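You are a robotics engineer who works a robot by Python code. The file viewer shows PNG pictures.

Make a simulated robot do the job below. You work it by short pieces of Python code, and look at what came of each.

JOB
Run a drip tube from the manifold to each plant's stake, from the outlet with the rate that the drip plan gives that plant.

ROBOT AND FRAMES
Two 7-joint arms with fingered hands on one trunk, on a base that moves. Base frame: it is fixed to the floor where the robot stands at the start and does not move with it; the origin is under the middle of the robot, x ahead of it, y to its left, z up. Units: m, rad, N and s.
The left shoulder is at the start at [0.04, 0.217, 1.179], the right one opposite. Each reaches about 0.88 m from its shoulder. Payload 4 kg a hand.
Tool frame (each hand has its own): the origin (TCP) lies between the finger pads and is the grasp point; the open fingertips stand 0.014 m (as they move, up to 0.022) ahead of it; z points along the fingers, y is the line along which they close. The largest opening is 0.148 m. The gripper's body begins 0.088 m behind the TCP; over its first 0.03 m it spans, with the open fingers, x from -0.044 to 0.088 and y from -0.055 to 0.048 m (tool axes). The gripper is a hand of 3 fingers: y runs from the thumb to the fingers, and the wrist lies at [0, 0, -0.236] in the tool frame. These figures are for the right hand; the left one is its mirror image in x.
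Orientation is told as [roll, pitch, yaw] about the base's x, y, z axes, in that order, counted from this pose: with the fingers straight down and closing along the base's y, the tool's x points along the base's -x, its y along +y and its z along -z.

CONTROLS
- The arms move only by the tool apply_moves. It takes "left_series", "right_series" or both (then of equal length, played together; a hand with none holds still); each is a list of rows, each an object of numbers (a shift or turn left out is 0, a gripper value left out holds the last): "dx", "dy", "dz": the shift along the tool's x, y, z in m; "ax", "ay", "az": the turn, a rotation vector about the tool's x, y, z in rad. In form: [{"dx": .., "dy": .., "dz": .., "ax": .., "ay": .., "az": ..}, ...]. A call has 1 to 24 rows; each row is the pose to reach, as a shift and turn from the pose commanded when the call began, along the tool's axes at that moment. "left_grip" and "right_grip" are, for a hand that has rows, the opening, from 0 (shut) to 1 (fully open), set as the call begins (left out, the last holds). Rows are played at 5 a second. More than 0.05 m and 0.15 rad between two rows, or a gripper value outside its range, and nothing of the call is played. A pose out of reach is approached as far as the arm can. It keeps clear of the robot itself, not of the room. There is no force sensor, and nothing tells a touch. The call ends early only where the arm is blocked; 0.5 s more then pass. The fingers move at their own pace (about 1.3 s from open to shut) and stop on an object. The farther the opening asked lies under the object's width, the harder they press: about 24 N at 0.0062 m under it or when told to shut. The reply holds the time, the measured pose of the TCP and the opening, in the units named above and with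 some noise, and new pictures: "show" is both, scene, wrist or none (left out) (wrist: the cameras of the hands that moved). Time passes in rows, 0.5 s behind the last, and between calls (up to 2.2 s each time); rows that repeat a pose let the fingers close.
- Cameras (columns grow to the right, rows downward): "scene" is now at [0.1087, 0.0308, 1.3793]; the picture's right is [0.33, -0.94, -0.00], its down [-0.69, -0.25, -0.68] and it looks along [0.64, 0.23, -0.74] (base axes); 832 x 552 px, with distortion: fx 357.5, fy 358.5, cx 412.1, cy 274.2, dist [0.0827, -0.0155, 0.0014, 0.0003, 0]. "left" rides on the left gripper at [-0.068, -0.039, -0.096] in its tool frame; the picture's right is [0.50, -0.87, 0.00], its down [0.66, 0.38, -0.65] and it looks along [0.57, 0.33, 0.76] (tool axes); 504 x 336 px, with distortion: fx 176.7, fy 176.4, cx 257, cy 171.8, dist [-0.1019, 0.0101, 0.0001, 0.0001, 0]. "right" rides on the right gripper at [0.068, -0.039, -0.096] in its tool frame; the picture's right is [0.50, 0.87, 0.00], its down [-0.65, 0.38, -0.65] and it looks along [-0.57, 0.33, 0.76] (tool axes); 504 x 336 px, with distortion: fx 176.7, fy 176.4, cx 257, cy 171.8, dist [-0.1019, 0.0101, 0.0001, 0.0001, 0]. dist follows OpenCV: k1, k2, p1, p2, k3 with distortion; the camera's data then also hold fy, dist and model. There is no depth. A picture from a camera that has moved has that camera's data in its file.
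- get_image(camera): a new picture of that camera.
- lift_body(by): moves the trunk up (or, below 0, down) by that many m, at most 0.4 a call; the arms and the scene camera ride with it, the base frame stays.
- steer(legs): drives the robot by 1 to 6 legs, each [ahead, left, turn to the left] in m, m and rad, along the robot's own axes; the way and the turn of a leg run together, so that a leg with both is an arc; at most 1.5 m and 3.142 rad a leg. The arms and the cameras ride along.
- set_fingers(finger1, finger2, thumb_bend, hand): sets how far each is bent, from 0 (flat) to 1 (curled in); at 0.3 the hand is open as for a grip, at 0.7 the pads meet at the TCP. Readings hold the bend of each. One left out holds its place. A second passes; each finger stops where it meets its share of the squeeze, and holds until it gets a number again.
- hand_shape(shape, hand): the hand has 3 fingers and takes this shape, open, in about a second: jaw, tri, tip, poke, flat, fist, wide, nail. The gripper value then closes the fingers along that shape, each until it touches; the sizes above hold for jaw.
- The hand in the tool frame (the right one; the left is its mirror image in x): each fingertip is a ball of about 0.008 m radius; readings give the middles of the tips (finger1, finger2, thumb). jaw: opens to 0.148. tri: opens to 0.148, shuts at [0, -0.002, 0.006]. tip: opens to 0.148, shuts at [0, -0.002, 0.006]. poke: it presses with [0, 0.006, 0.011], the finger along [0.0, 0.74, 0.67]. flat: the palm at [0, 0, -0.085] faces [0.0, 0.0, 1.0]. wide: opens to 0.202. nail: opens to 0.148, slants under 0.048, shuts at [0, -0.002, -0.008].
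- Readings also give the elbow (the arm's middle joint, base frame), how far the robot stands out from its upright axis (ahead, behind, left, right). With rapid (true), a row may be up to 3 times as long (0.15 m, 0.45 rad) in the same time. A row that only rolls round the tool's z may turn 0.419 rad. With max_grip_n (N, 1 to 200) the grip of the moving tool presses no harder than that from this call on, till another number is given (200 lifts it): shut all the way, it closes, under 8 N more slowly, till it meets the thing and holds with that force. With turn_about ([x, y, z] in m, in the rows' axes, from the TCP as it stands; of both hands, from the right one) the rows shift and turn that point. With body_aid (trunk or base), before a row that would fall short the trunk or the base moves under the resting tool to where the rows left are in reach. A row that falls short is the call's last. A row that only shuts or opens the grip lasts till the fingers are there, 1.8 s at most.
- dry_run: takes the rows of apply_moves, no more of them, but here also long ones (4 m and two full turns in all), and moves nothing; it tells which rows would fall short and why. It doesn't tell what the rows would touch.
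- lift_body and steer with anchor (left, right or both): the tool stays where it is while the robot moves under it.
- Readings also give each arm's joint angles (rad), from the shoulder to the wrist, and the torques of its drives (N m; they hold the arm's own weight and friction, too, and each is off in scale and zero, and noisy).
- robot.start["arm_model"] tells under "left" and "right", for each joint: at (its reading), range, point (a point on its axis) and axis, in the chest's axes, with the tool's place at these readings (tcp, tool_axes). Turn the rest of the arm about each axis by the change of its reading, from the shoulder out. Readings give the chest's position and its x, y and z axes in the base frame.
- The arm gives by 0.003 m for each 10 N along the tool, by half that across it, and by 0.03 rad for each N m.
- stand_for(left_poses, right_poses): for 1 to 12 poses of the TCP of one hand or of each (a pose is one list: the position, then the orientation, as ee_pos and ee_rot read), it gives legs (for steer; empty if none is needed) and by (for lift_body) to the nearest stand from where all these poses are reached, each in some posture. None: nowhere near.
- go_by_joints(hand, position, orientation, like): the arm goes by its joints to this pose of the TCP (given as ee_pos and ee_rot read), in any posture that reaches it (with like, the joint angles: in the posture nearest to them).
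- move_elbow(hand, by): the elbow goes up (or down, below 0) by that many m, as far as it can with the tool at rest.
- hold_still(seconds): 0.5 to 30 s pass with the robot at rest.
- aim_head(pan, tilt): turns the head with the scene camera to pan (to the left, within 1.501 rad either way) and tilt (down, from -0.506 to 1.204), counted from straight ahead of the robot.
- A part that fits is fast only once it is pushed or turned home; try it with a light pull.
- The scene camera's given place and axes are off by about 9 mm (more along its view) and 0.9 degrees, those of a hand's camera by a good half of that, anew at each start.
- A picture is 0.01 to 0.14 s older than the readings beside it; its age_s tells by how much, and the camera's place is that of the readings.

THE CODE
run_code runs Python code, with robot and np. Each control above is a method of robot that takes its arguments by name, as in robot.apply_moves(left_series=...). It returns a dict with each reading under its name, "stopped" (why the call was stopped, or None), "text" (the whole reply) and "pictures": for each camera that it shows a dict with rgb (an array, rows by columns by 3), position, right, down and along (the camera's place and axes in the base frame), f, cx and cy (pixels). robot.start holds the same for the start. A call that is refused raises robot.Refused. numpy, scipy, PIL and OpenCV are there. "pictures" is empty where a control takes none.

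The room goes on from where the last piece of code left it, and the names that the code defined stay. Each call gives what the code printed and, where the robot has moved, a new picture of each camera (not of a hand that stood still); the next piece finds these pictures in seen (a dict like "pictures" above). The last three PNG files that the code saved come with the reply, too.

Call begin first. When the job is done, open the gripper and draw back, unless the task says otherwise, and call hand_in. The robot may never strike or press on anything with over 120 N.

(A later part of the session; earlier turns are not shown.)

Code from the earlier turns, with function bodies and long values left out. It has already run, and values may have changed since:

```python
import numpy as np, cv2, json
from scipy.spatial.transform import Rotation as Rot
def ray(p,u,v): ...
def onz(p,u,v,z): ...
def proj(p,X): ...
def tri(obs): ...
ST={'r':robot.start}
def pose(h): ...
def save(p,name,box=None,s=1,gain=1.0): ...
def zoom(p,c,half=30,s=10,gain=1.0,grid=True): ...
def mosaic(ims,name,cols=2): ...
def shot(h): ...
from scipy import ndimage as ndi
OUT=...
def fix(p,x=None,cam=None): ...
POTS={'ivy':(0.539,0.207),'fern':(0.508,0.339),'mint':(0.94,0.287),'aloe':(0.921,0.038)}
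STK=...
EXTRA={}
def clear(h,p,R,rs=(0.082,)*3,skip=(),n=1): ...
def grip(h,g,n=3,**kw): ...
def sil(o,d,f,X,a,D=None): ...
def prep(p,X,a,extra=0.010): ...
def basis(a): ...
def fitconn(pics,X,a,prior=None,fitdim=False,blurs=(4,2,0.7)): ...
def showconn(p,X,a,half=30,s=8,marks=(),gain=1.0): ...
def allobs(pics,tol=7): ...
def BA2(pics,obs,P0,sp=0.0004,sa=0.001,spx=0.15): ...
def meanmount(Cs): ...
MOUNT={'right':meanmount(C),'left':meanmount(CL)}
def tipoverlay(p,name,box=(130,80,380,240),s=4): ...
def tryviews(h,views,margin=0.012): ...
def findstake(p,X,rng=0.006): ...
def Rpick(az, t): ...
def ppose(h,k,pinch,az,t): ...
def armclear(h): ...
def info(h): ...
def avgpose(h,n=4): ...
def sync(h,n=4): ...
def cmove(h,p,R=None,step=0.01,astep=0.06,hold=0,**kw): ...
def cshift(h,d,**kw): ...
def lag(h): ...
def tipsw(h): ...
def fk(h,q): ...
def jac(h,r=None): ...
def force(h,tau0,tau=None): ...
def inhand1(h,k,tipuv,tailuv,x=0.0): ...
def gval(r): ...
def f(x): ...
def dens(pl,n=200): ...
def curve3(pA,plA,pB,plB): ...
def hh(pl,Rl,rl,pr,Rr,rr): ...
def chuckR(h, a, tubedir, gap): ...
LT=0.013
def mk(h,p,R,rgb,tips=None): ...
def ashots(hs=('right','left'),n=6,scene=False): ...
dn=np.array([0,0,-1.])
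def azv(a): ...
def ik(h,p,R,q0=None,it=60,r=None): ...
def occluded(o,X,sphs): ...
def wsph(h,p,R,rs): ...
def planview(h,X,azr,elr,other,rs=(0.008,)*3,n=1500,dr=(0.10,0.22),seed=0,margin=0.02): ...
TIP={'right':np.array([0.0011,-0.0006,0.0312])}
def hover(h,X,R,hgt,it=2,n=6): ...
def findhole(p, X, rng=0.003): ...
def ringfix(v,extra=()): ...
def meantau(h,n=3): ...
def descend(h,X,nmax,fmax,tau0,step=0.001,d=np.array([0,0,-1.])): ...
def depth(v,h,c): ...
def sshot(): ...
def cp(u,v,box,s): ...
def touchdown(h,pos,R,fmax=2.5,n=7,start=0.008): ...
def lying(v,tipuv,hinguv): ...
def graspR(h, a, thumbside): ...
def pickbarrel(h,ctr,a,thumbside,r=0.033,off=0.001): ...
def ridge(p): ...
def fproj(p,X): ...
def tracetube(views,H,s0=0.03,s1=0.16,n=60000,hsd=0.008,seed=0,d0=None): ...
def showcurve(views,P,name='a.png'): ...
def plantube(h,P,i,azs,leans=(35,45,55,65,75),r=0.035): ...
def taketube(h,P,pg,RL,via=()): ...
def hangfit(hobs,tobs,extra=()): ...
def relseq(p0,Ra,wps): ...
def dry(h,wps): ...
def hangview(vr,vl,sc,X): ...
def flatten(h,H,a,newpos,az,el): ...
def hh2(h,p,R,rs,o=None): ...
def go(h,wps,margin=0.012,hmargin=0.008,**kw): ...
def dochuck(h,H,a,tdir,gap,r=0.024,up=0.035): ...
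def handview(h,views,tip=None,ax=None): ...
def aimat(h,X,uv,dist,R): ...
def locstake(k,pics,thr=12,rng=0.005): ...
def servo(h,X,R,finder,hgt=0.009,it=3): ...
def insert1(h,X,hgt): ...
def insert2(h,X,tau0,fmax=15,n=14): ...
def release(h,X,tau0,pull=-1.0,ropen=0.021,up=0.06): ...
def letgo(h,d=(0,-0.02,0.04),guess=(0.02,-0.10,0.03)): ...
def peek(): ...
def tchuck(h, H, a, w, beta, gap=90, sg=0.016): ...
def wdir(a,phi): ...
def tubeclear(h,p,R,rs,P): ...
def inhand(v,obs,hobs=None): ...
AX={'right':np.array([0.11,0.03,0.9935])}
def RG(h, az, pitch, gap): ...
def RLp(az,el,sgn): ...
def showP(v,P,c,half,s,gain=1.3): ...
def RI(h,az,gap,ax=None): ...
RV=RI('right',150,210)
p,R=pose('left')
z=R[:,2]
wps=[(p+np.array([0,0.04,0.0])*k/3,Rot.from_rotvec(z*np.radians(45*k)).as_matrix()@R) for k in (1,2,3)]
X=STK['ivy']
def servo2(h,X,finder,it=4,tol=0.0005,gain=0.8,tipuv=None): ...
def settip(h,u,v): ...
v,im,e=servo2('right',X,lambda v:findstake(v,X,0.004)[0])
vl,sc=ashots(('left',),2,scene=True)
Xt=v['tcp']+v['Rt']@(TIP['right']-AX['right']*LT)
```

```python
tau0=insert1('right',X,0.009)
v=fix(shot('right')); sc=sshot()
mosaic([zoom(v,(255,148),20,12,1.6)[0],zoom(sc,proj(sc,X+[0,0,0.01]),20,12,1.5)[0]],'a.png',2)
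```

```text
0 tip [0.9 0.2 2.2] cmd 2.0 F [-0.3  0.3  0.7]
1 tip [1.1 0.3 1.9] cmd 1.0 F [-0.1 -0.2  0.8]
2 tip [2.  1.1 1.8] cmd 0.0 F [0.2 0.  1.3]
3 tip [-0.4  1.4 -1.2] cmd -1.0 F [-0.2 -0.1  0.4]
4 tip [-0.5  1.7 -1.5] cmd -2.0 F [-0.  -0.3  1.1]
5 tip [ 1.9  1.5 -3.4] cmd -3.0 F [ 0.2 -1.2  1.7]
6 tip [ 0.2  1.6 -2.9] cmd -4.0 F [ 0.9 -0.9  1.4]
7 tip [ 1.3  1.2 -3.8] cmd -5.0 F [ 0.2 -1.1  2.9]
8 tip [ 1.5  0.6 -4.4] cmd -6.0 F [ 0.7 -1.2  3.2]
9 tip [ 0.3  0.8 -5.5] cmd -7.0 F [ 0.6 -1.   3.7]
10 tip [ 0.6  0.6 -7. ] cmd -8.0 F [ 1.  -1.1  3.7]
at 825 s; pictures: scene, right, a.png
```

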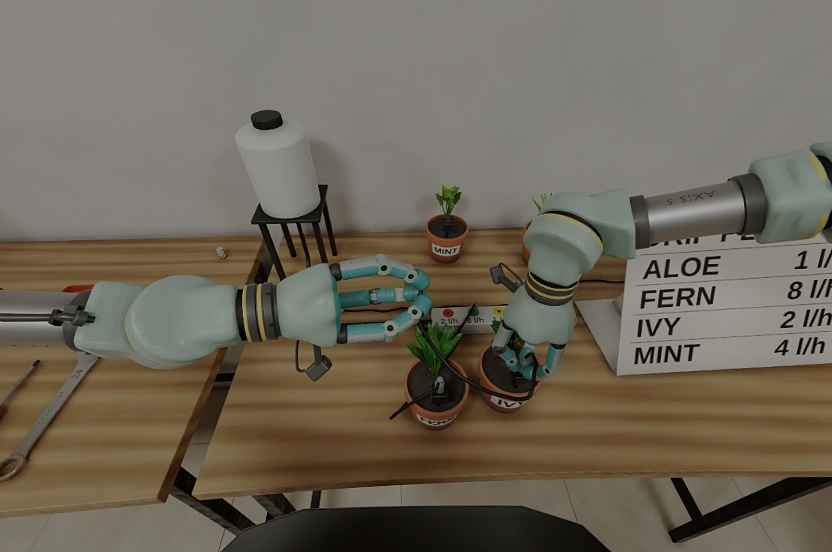

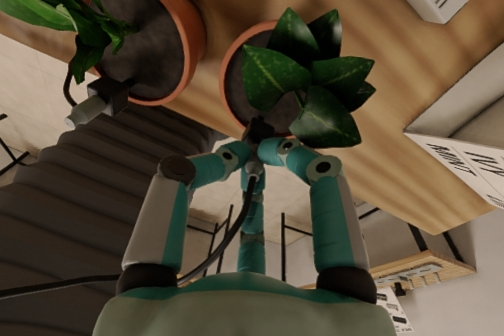

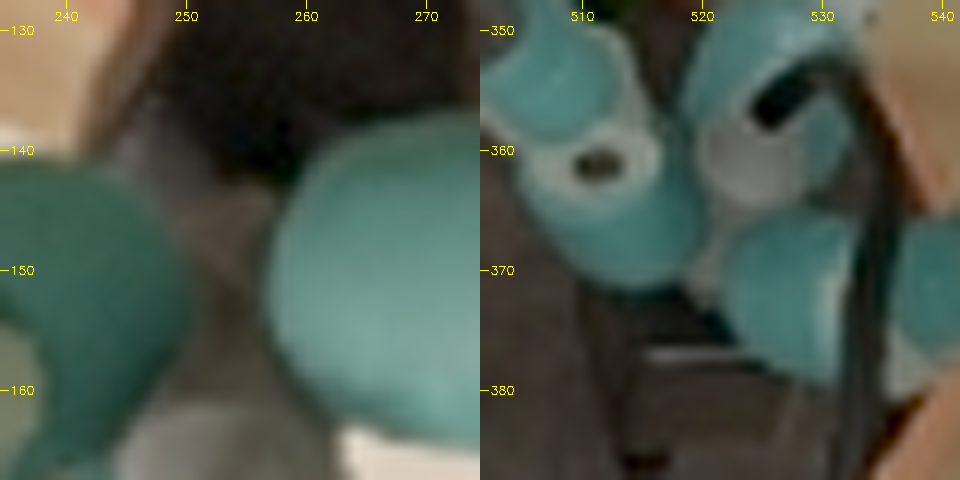

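```python
insert2('right',X,tau0)
v=fix(shot('right')); sc=sshot()
mosaic([zoom(v,(255,148),20,12,1.8)[0],zoom(sc,proj(sc,X+[0,0,0.01]),20,12,1.5)[0]],'a.png',2)
```

```text
0 tip [ 0.6  0.6 -7.2] F [ 1.2 -1.   4. ]
1 tip [ 1.2  0.4 -7.8] F [ 0.2 -1.1  6. ]
2 tip [ 0.1  1.3 -8.1] F [ 0.7 -1.6  6.5]
3 tip [ 0.3  1.4 -8.6] F [-0.  -1.6  8.2]
4 tip [ 0.3  0.9 -9.2] F [ 0.3 -1.8  8.2]
5 tip [  0.9   1.9 -11.3] F [-0.8 -2.1  8.5]
6 tip [  0.6   2.  -11.8] F [ 0.2 -2.3  8. ]
7 tip [ -0.2   1.8 -12. ] F [-0.6 -1.3  9.6]
8 tip [  1.    1.4 -12.9] F [-1.3 -2.7 12.5]
9 tip [  1.1   1.4 -12.9] F [-1.4 -2.5 10.7]
10 tip [  1.1   1.6 -13.4] F [-1.6 -3.3 12.6]
11 tip [  1.    0.9 -12.8] F [-1.8 -2.3 14.9]
12 tip [  1.   1. -13.] F [-2.3 -3.7 17. ]
at 836 s; pictures: scene, right, a.png
```

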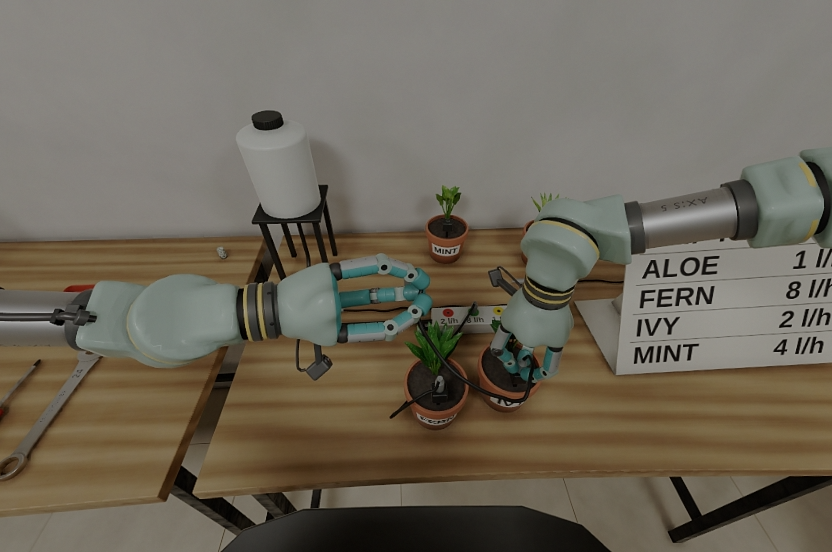

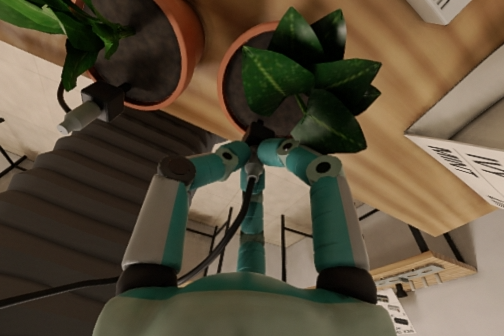

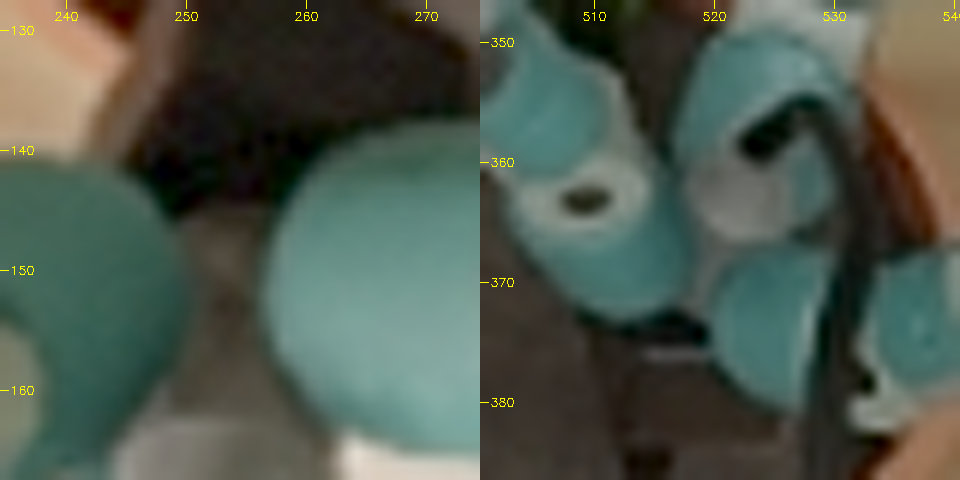

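```python
release('right',X,tau0)
EXTRA['plug_ivy']=(X[:2],0.008,X[2],X[2]+0.04)
```

```text
tip [  0.6   0.7 -12.5] F [-0.7 -1.2  6. ]
tip [  0.6   0.9 -12.5] F [-0.2 -1.6  4.2]
tip [  0.6   1.3 -13.4] F [-0.9 -1.1  1.4]
tip [  0.8   1.2 -13.2] F [-0.2 -0.7 -1.4]
at 851 s; pictures: scene, right, a.png
```

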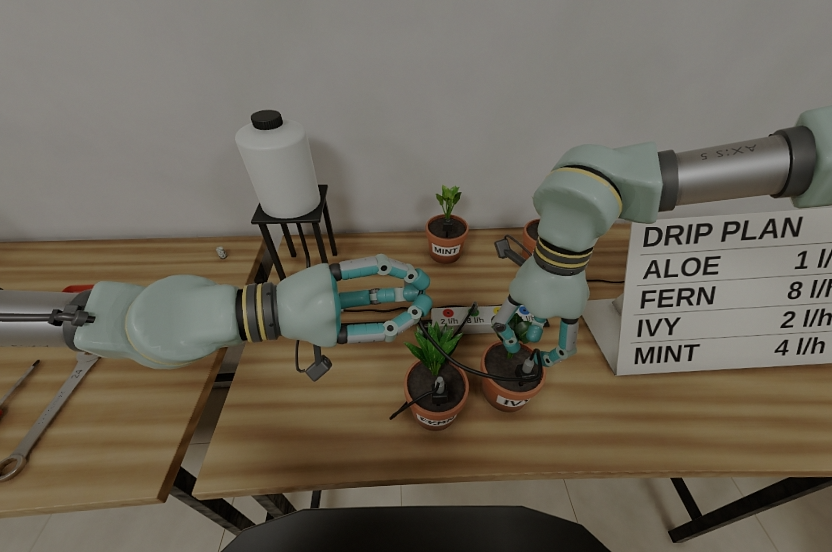

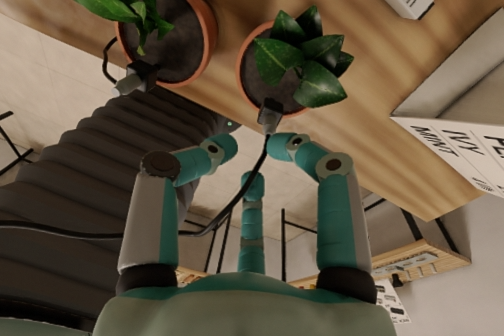

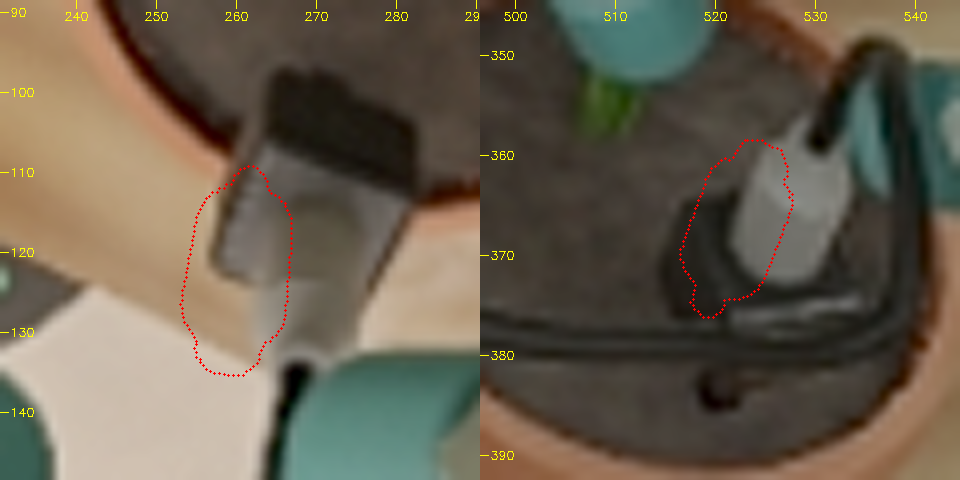

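```python
vr,sc=ashots(('right',),2,scene=True)
save(sc,'s.png',(440,290,600,430),6,1.5); save(vr,'r.png',(170,0,380,200),4,1.4)
Hh,e=tri([(vr,267.3,135.5),(sc,530.3,358.5)]); print(Hh,e,(Hh-X)*1000)
print(tipsw('right')); print(force('right',tau0,meantau('right',2)))
```

```text
[0.506  0.1967 1.0203] [array([0.4, 0.3]), array([-0.3,  0. ])] [ 2.3844 -8.2542 32.6211]
[[0.5221 0.1964 1.0543]
 [0.4863 0.1963 1.0589]
 [0.5045 0.2287 1.0575]]
[-0.4 -0.3 -0.3]
at 853 s; pictures: scene, s.png, r.png
```

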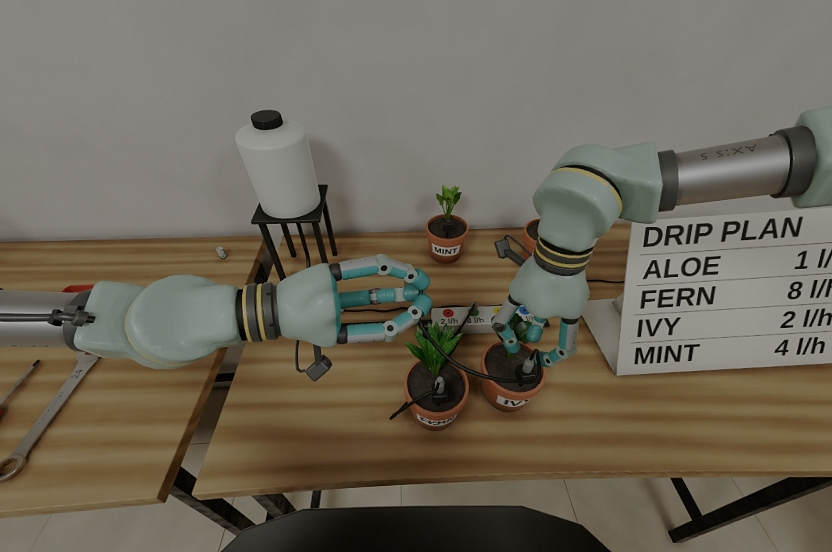

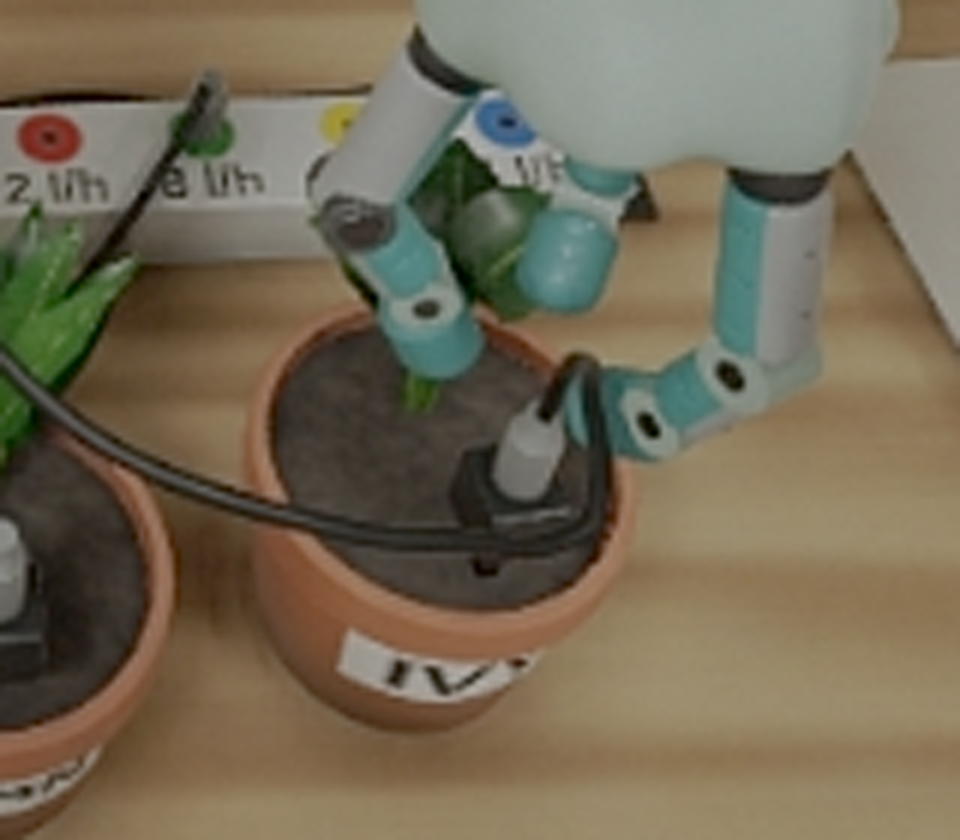

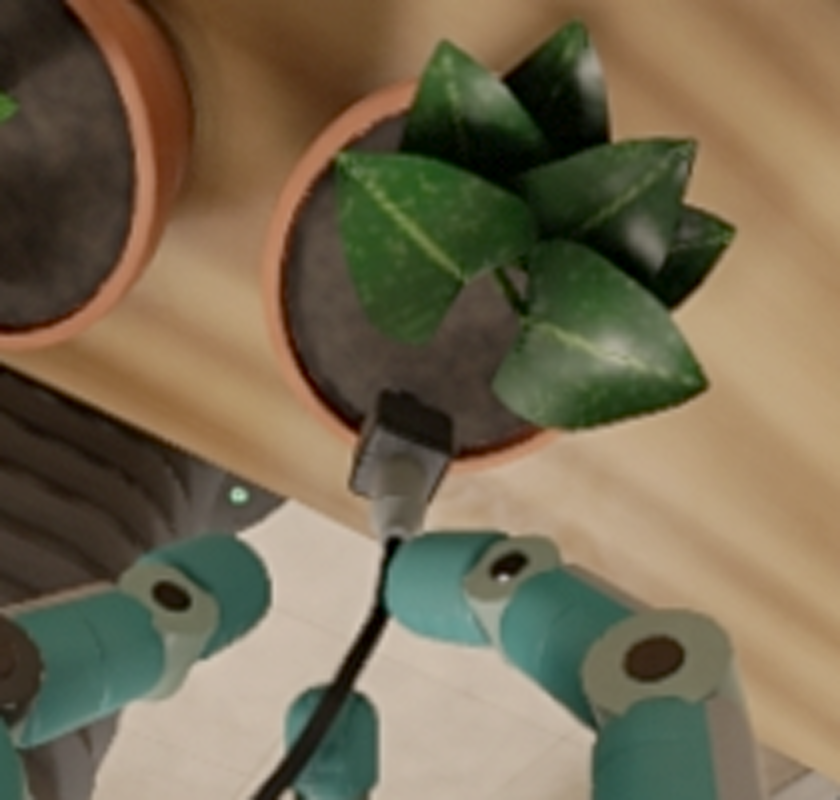

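```python
p,R=pose('right'); go('right',[(p+[0.01,-0.006,0.05],R),(p+[0.05,-0.01,0.16],R)],step=0.012,margin=0.005)
STK['ivy']=np.array([0.506,0.1967,0.9877]); EXTRA['plug_ivy']=(STK['ivy'][:2],0.008,X[2],X[2]+0.04); POTS['ivy']=np.array(POTS['ivy'])+[0.002,-0.004]
vr,vl,sc=ashots(n=2,scene=True); save(vl,'l.png',(330,20,470,160),5,1.0)
```

```text
at 858 s; pictures: scene, right, l.png
```

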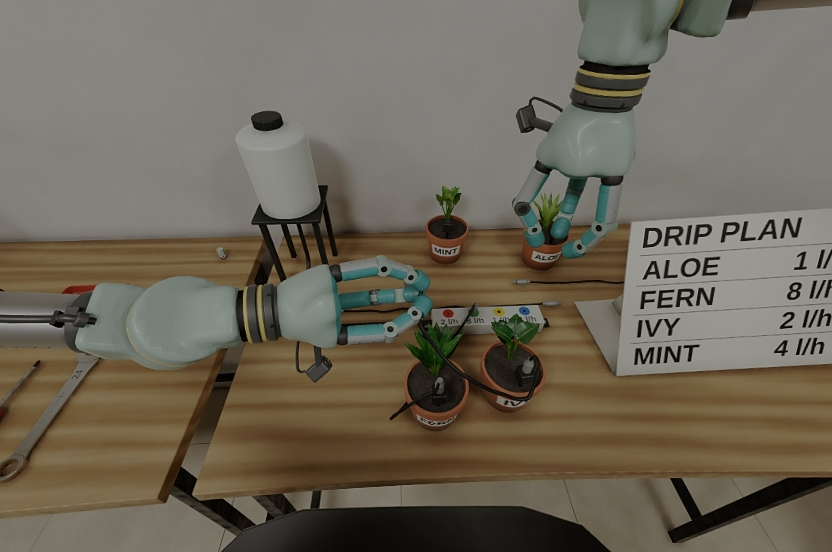

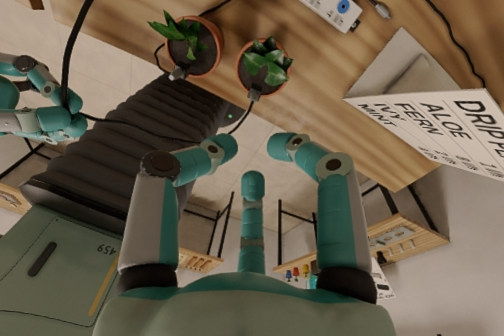

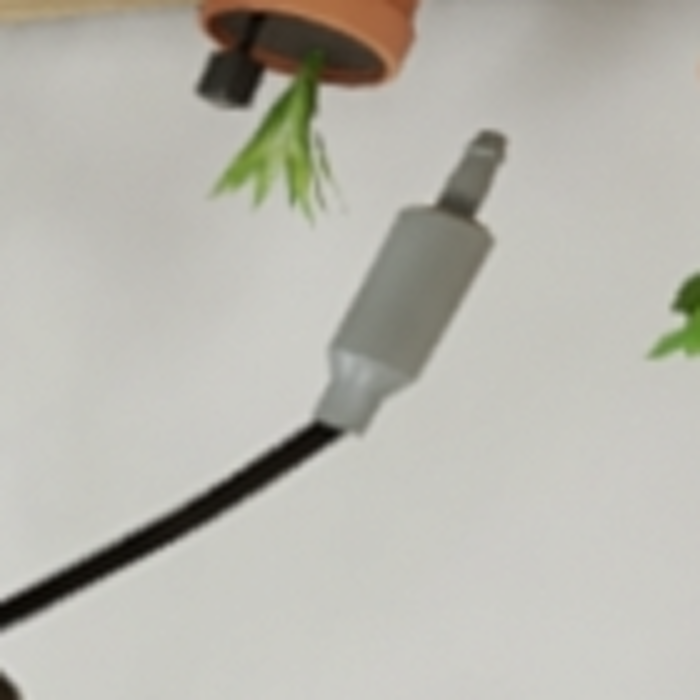

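```python
def atdist(v,uv,C,L,far=True):
    o,d=ray(v,*uv); b=(C-o)@d; disc=L*L-(np.linalg.norm(C-o)**2-b*b)
    return o+d*(b+(1 if far else -1)*np.sqrt(max(disc,0)))
pin=vl['tcp']+vl['Rt']@np.array([0,0,0.0065])
H=atdist(vl,(397.5,105.1),pin,0.124); print(H,[ (atdist(vl,(428.1,46.3),H,0.044,f)-H)/0.044 for f in (True,False)])
print(proj(sc,H))
# right hand: gap towards the left hand's pinch
for gap in (90,210):
  for az in (190,):
    R=RG('right',az,10,gap); pr=H+[0.01,-0.0,0.07]
    print(gap,np.round(ik('right',pr,R)[0],2),ik('right',pr,R)[1],hh2('right',pr,R,(0.027,)*3))
```

```text
[0.5945 0.3813 1.1301] [array([-0.2321,  0.1313, -0.9694]), array([-0.2321,  0.1313, -0.9694])]
[408.7309 269.1594]
90 [ 2.03  0.19 -1.89  1.56 -1.72  1.54  0.66] 0.00024423433782979443 (0.0503, 'f23', 'f23')
210 [ 2.04  0.19 -1.9   1.56 -1.71  1.53 -1.43] 2.7435308603965178e-05 (0.0503, 'f23', 'th3')
at 858 s; pictures: none, as the robot has not moved
```

```python
R=RG('right',190,0,90); pr=H+[0.02,-0.01,0.065]; grip('right',gval(0.027))
go('right',[(np.array([0.60,0.26,1.23]),R),(pr,R)],step=0.02,astep=0.12); info('right')
vr,vl,sc=ashots(n=3,scene=True)
mosaic([zoom(vr,proj(vr,H+[0,0,-0.02]),30,8,1.3)[0],zoom(vl,proj(vl,H+[0,0,-0.02]),48,5,1.0)[0]],'a.png',2)
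```

```text
right [0.6134, 0.3728, 1.1954] q [2.005, 0.14, -1.929, 1.349, -1.599, 1.688, 0.4] elbow [0.4571, 0.1413, 1.4646] arm (0.2454, 'tank') hand (0.143, 'plant_fern', 'f19')
at 864 s; pictures: scene, right, a.png
```

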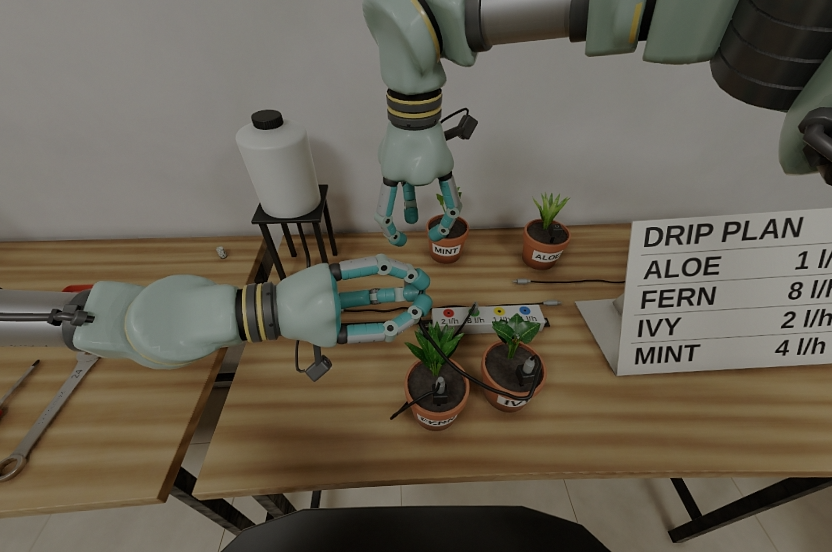

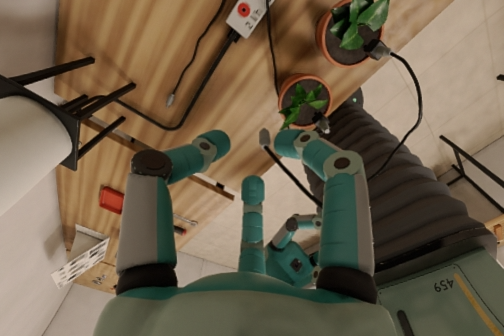

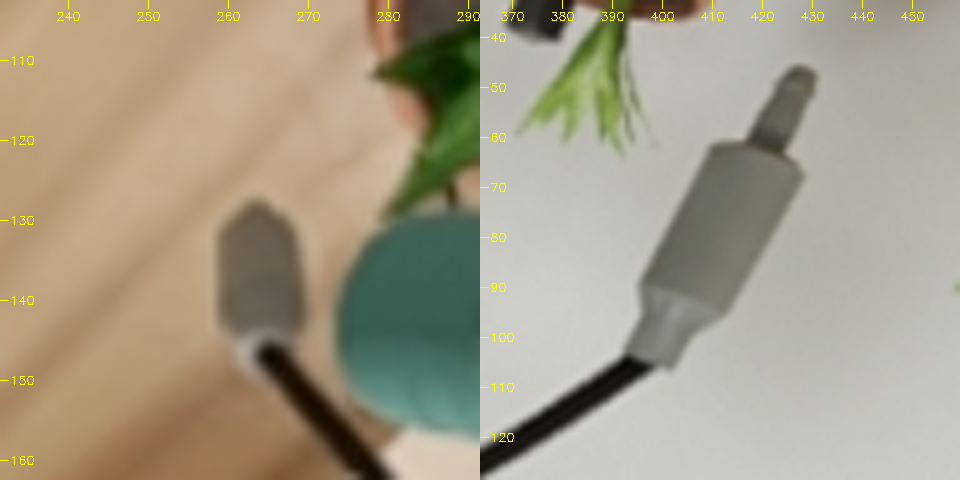

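```python
def conn2(hobs,tobs):
    H,e=tri(hobs); T,e2=tri(tobs); a=(T-H)/np.linalg.norm(T-H); print('H',H,np.round(e,1).tolist(),'T',T,np.round(e2,1).tolist(),'len',round(np.linalg.norm(T-H),4),'a',a); return H,a
H,a=conn2([(vr,264.4,146.5),(vl,397.3,104.6)],[(vr,263.6,128.5),(vl,428.1,46.0)])
Xs=H+a*0.031
mosaic([showconn(v,Xs,a,40,6,gain=1.2) for v in (vr,vl)],'a.png',2)
td=pin-H
for beta in (0,5,10,15):
    p,R=tchuck('right',H,a,-td,max(beta,0.01),90,0.0135); q,e,el=ik('right',p,R)
    print(beta,hh2('right',p,R,(0.025,)*3),clear('right',p,R,(0.025,)*3),np.round(q,2),round(e,4),R[:,2])
```

```text
H [0.5893 0.3841 1.1301] [[0.2, -0.1], [0.3, 0.2]] T [0.5886 0.3839 1.086 ] [[0.2, -0.1], [0.4, 0.1]] len 0.0441 a [-0.0162 -0.0048 -0.9999]
0 (0.0295, 'th3', 'f23') (0.0648, 'plant_fern', 'f19') [ 1.88  0.13 -1.94  1.46 -1.66  1.55  0.62] 0.0002 [-0.0163 -0.0048 -0.9999]
5 (0.0338, 'th3', 'f23') (0.0659, 'plant_fern', 'f19') [ 1.86  0.1  -1.95  1.35 -1.6   1.64  0.49] 0.0001 [-0.1024 -0.0169 -0.9946]
10 (0.0384, 'th3', 'f23') (0.067, 'plant_fern', 'f19') [ 1.85  0.06 -1.98  1.23 -1.55  1.73  0.36] 0.0001 [-0.1878 -0.0289 -0.9818]
15 (0.0433, 'th3', 'f23') (0.068, 'plant_fern', 'f19') [ 1.83  0.01 -2.01  1.1  -1.5   1.83  0.22] 0.0004 [-0.2719 -0.0406 -0.9615]
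at 864 s; pictures: a.png
```

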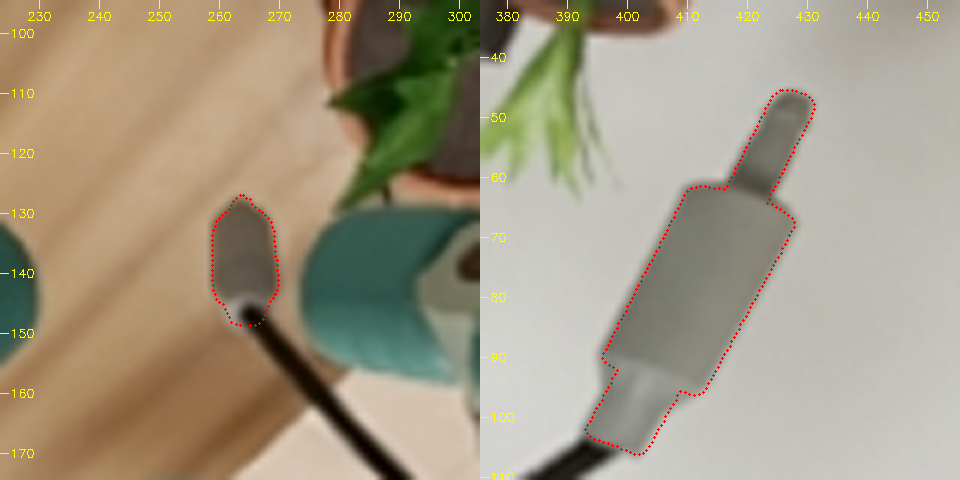

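```python
pC,RC=tchuck('right',H,a,-td,0.01,90,0.0145)
go('right',[(pC+[0.003,0,0.04],RC),(pC,RC)],step=0.012); p,R=sync('right',3); cmove('right',pC,RC); print((pC-p)*1000)
vr,vl=ashots(n=2)
mosaic([showconn(v,Xs,a,40,6,gain=1.2) for v in (vr,vl)],'a.png',2)
```

```text
[ 0.6944  1.5436 -1.6457]
at 870 s; pictures: scene, right, a.png
```

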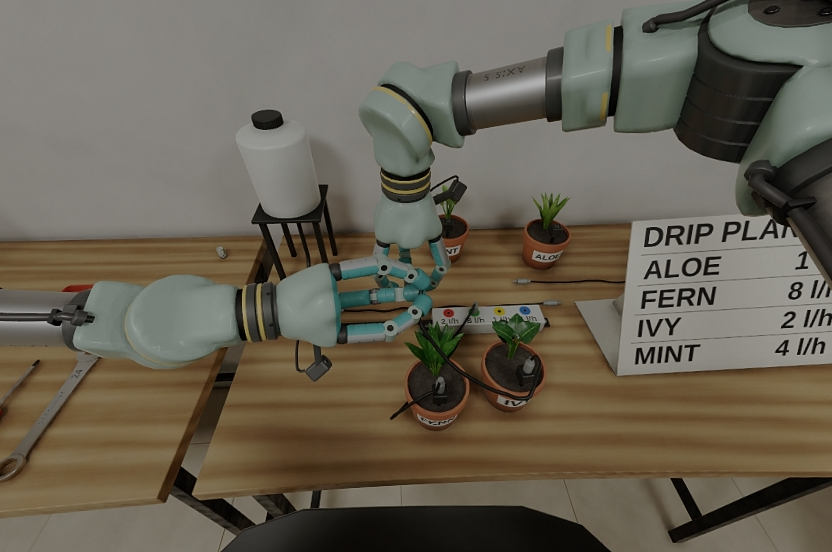

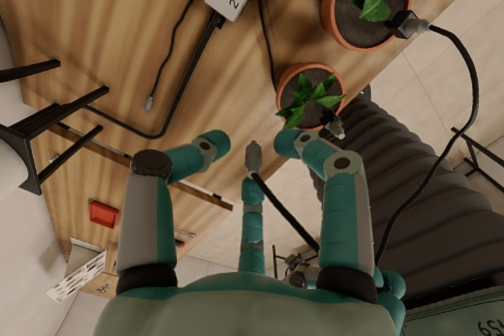

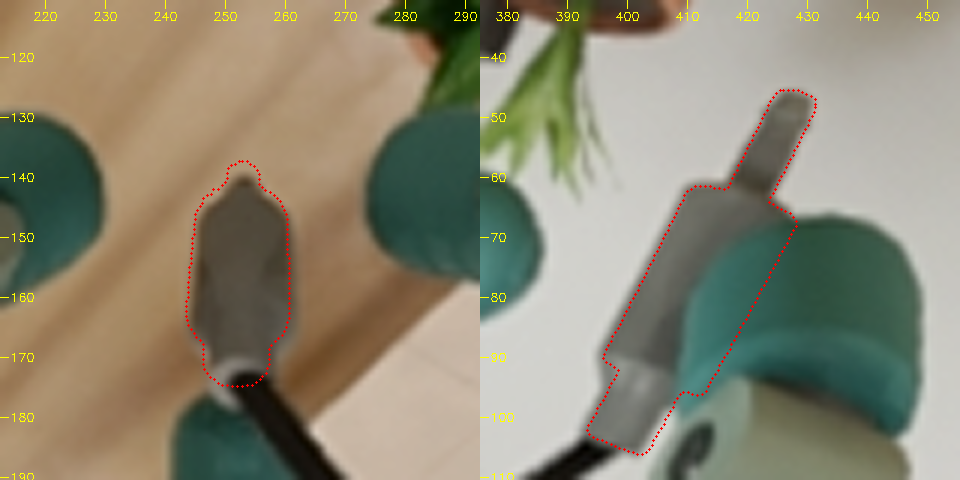

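```python
cshift('right',[0,0,0.0012])
r=grip('right',0.0,5,max_grip_n=200); print(r['right_gripper_width'],r['right_fingertips'])
vr,vl=ashots(n=4)
handview('right',[vr,vl],np.array([0.0005,-0.0005,0.031]))
```

```text
0.0108 [[0.0111, 0.0054, 0.0051], [-0.01, 0.0063, 0.0059], [0.0001, -0.0103, 0.0046]]
at 875 s; pictures: scene, right, a.png
```

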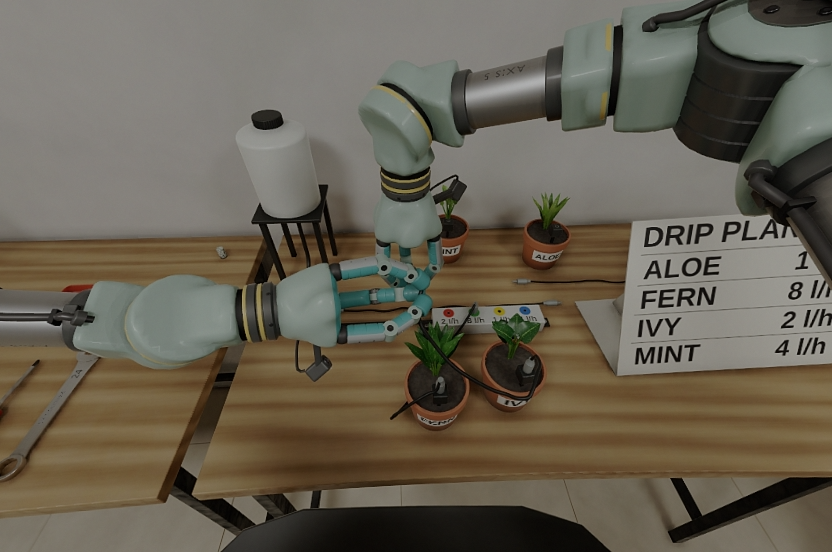

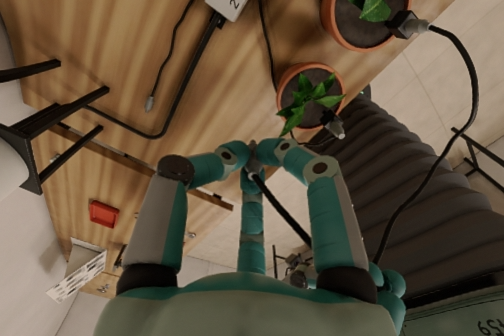

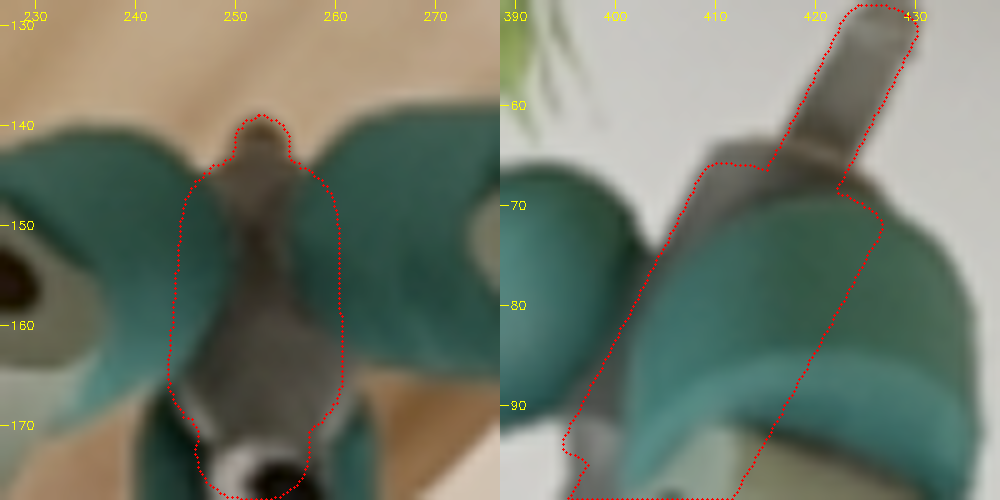

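```python
TIP['right']=np.array([0.0005,-0.0005,0.0318]); AX['right']=np.array([0,0,1.]); settip('right',252.6,141.0)
grip('left',gval(0.04),4); p,R=pose('left')
go('left',[(p-R[:,2]*0.05+[0,0,-0.02],R),(p-R[:,2]*0.13+[0.04,0,0],R)],step=0.02); info('left')
X=OUT['red']; RV=RI('right',195,90)
print(ik('right',X+[0,0,0.02],RV))
go('right',[(np.array([0.66,0.31,1.10]),RV)],step=0.015); sc=sshot(); save(sc,'s.png',(360,200,600,440),3,1.4)
print(dry('right',[(X+[0,0,0.10],RV),(X+[0,0,0.02],RV)])[:400])
```

```text
[ 0.0851 -0.4599 31.5644]
left [0.4917, 0.5008, 1.2125] q [0.986, 1.257, -1.154, 2.253, -0.724, 0.433, 1.033] elbow [0.2428, 0.9358, 1.2547] arm (0.3242, 'tank') hand (0.107, 'column', 'f13')
(array([ 1.4145,  0.0542, -2.0505,  0.7056, -1.6672,  1.3427, -0.0121]), np.float64(0.0003147782353847174), array([0.4802, 0.171 , 1.2511]))
every row is in reach
right fingertips at the last pose, as now bent (base frame): [[0.701, 0.287, 0.901], [0.696, 0.309, 0.9], [0.714, 0.302, 0.902]]
at 881 s; pictures: scene, right, left, s.png
```

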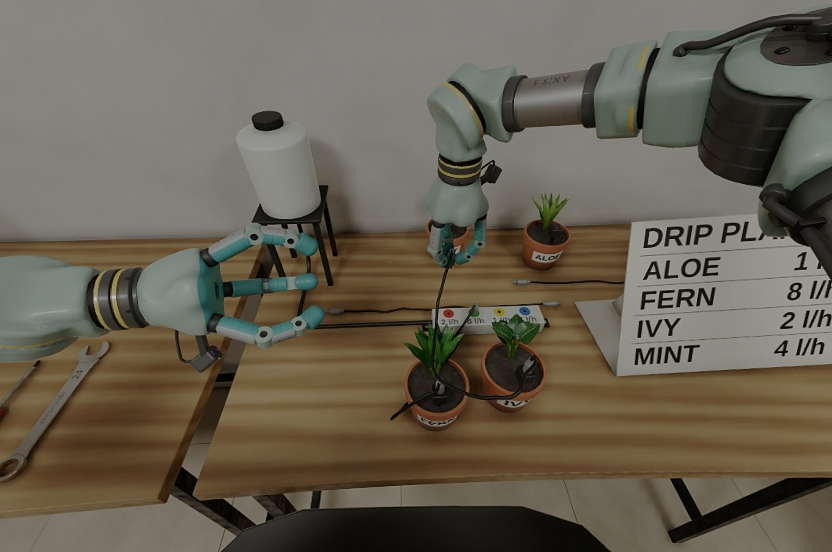

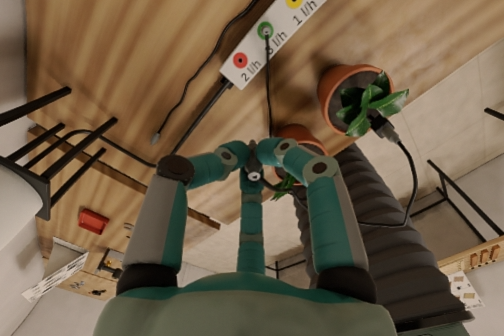

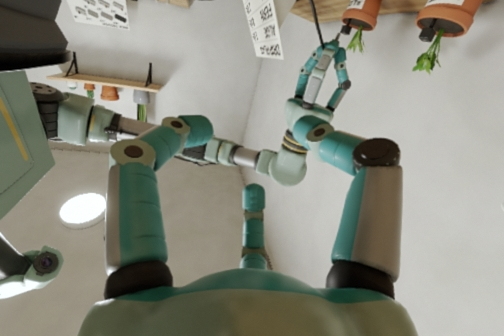

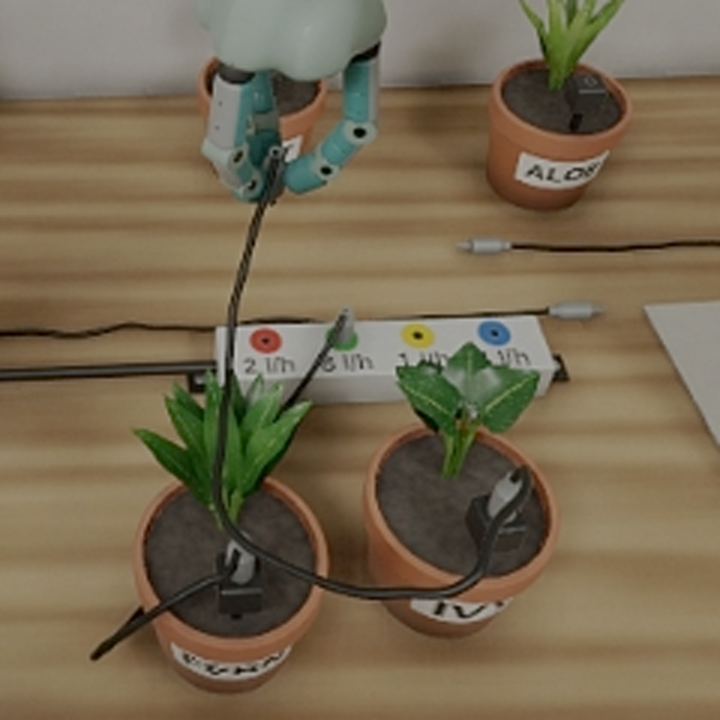

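```python
go('right',[(np.array([0.72,0.17,1.14]),RV)],step=0.015); sc=sshot(); save(sc,'s1.png',(360,200,600,440),3,1.4)
go('right',[(np.array([0.725,0.20,1.03]),RV)],step=0.015); info('right'); sc=sshot(); save(sc,'s2.png',(360,200,600,440),3,1.4)
```

```text
right [0.7243, 0.2008, 1.0292] q [1.667, 0.3, -2.056, 0.935, -1.648, 1.501, -0.138] elbow [0.4767, 0.0826, 1.3417] arm (0.1898, 'plant_ivy') hand (0.0727, 'plant_ivy', 'f23')
at 886 s; pictures: scene, right, s1.png, s2.png
```

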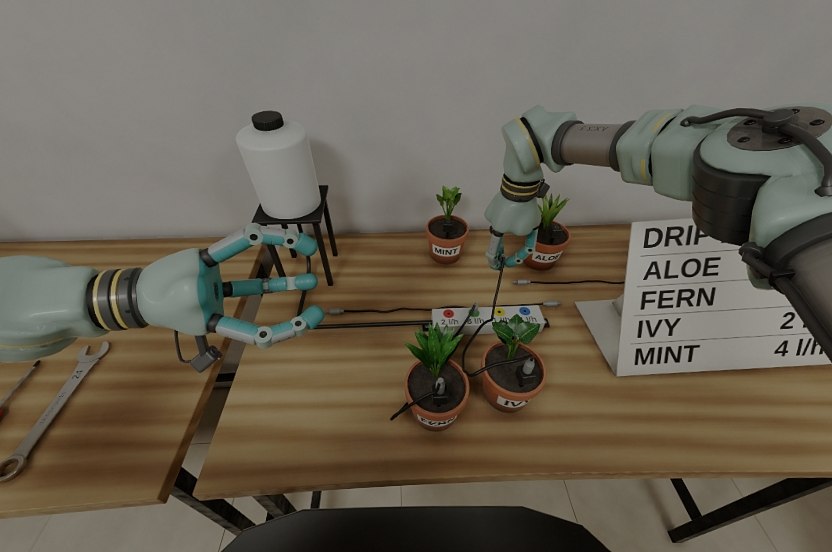

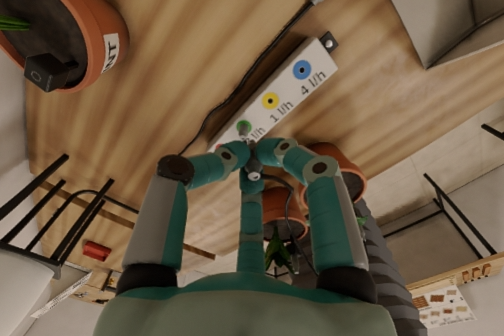

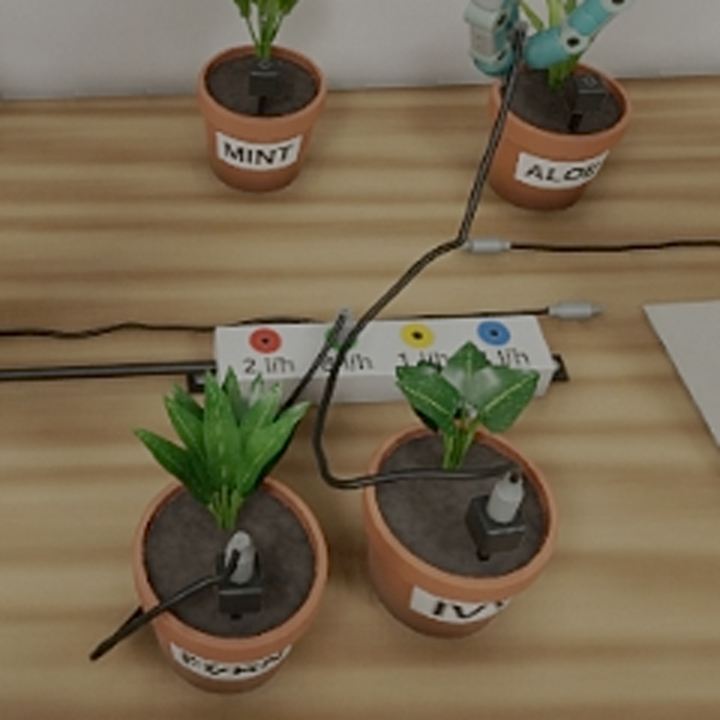

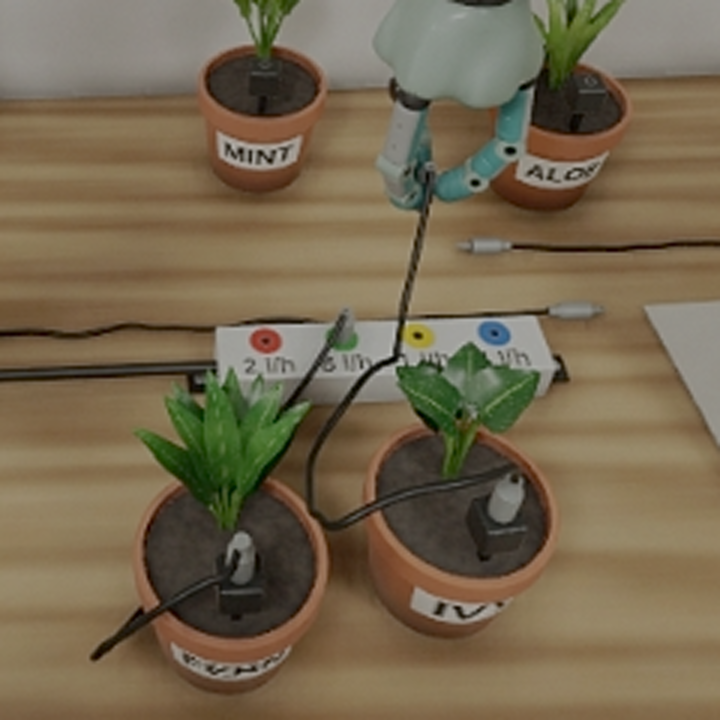

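```python
X=OUT['red']
go('right',[(X+[0,0,0.075]-RV@TIP['right'],RV),(X+[0,0,0.02]-RV@TIP['right'],RV)],step=0.012,margin=0.006); info('right')
v,=ashots(('right',),2); im,(u0,v0,s)=zoom(v,(253,140),25,10,1.3); w=(proj(v,X)-[u0,v0]+.5)*s; cv2.drawMarker(im,(int(w[0]),int(w[1])),(0,255,255),cv2.MARKER_CROSS,10,1); mosaic([im],'a.png',1)
```

```text
right [0.7043, 0.2979, 0.9364] q [1.492, 0.108, -2.04, 0.859, -1.696, 1.365, 0.059] elbow [0.4818, 0.15, 1.2786] arm (0.114, 'plant_ivy') hand (0.0308, 'plug_green', 'f19')
at 890 s; pictures: scene, right, a.png
```

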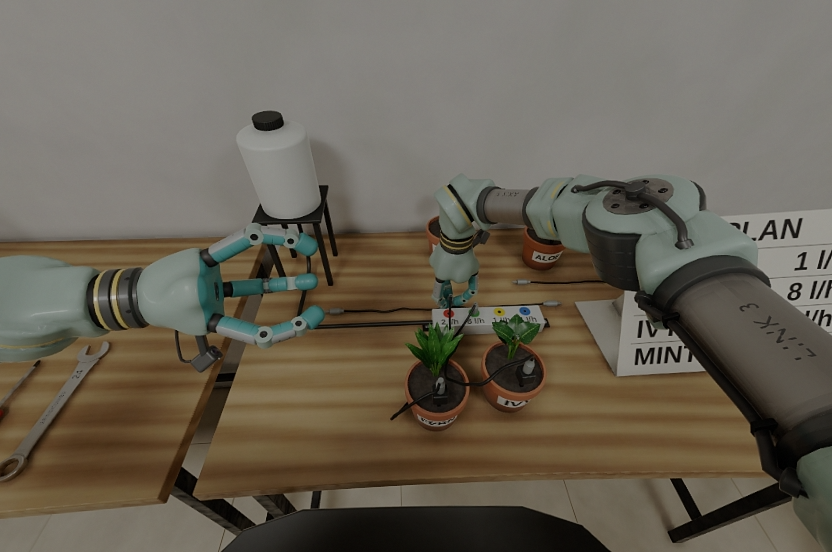

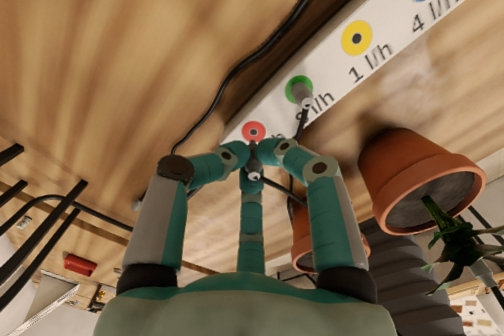

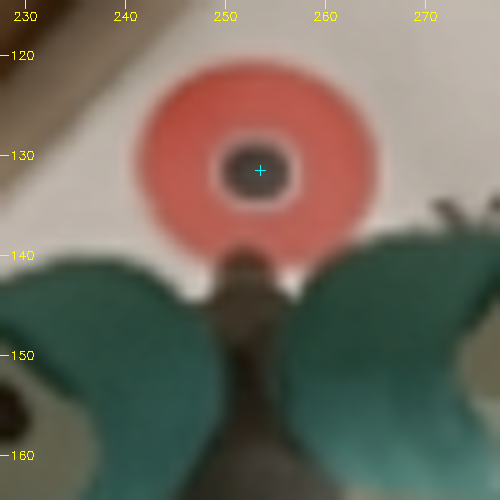

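```python
def finddark(v,X,rng=0.003):
    g=v['rgb'].astype(float).max(2); th=np.linspace(0,2*np.pi,24,endpoint=False); ci=np.c_[np.cos(th),np.sin(th),0*th]
    def sc(c):
        uv=proj(v,np.r_[c+ci*0.0042,c+ci*0.0026]); val=ndi.map_coordinates(g,[uv[:,1],uv[:,0]],order=1)
        d=val[:24]-val[24:]; return np.mean(d)*0.5+np.percentile(d,15)*0.5
    c=np.array(X,float)
    for R_,st in ((rng,0.0007),(0.0007,0.00014)):
        gs=np.arange(-R_,R_+1e-9,st); best=max((sc(c+[a,b,0]),a,b) for a in gs for b in gs); c=c+[best[1],best[2],0]
    return proj(v,c)
settip('right',251.9,141.0); print(finddark(v,X))
sync('right',2); cmove('right',X+[0,0,0.012]-RV@TIP['right'],RV)
v,im,e=servo2('right',X,lambda v:finddark(v,X),it=5); mosaic([im],'a.png',1)
if np.hypot(e[0],e[1])<0.0007: tau0=insert1('right',X,e[2])
```

```text
[-0.2206 -1.0033 31.5506]
[253.2676 131.7527]
tip-hole mm [-0.92 -1.15 13.48] hole-map [-0.1  2.   0. ]
tip-hole mm [ 0.06  0.54 12.78] hole-map [-0.3  0.1  0. ]
tip-hole mm [ 0.12 -0.74 13.61] hole-map [1.9 1.1 0. ]
tip-hole mm [-0.26  1.34 12.61] hole-map [1.5 0.9 0. ]
tip-hole mm [-0.44 -0.18 12.24] hole-map [1.1 0.5 0. ]
0 tip [-0.9  0.   3.8] cmd 2.0 F [-0.3 -0.1  1.8]
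1 tip [0.1 0.6 2. ] cmd 1.0 F [-0.5  0.2  0.7]
2 tip [-0.2  0.   0.5] cmd 0.0 F [-0.5 -0.6  1.1]
3 tip [ 0.5  0.4 -1. ] cmd -1.0 F [-0.2 -0.2  0.4]
4 tip [ 1.3  0.3 -1.1] cmd -2.0 F [-0.2 -0.4  0.3]
5 tip [ 0.8  0.4 -1.5] cmd -3.0 F [0.1 1.  0.5]
6 tip [ 0.8  0.4 -1.9] cmd -4.0 F [-0.3  0.5  2.4]
7 tip [ 0.3 -0.1 -3.2] cmd -5.0 F [-0.8  0.8  3.2]
8 tip [ 0.2 -0.3 -4.2] cmd -6.0 F [-0.5  1.2  4.2]
9 tip [ 0.2 -0.1 -4.5] cmd -7.0 F [-0.5  1.4  3.6]
10 tip [-0.3  0.5 -3.6] cmd -8.0 F [0.1 1.3 4. ]
at 911 s; pictures: scene, right, a.png
```

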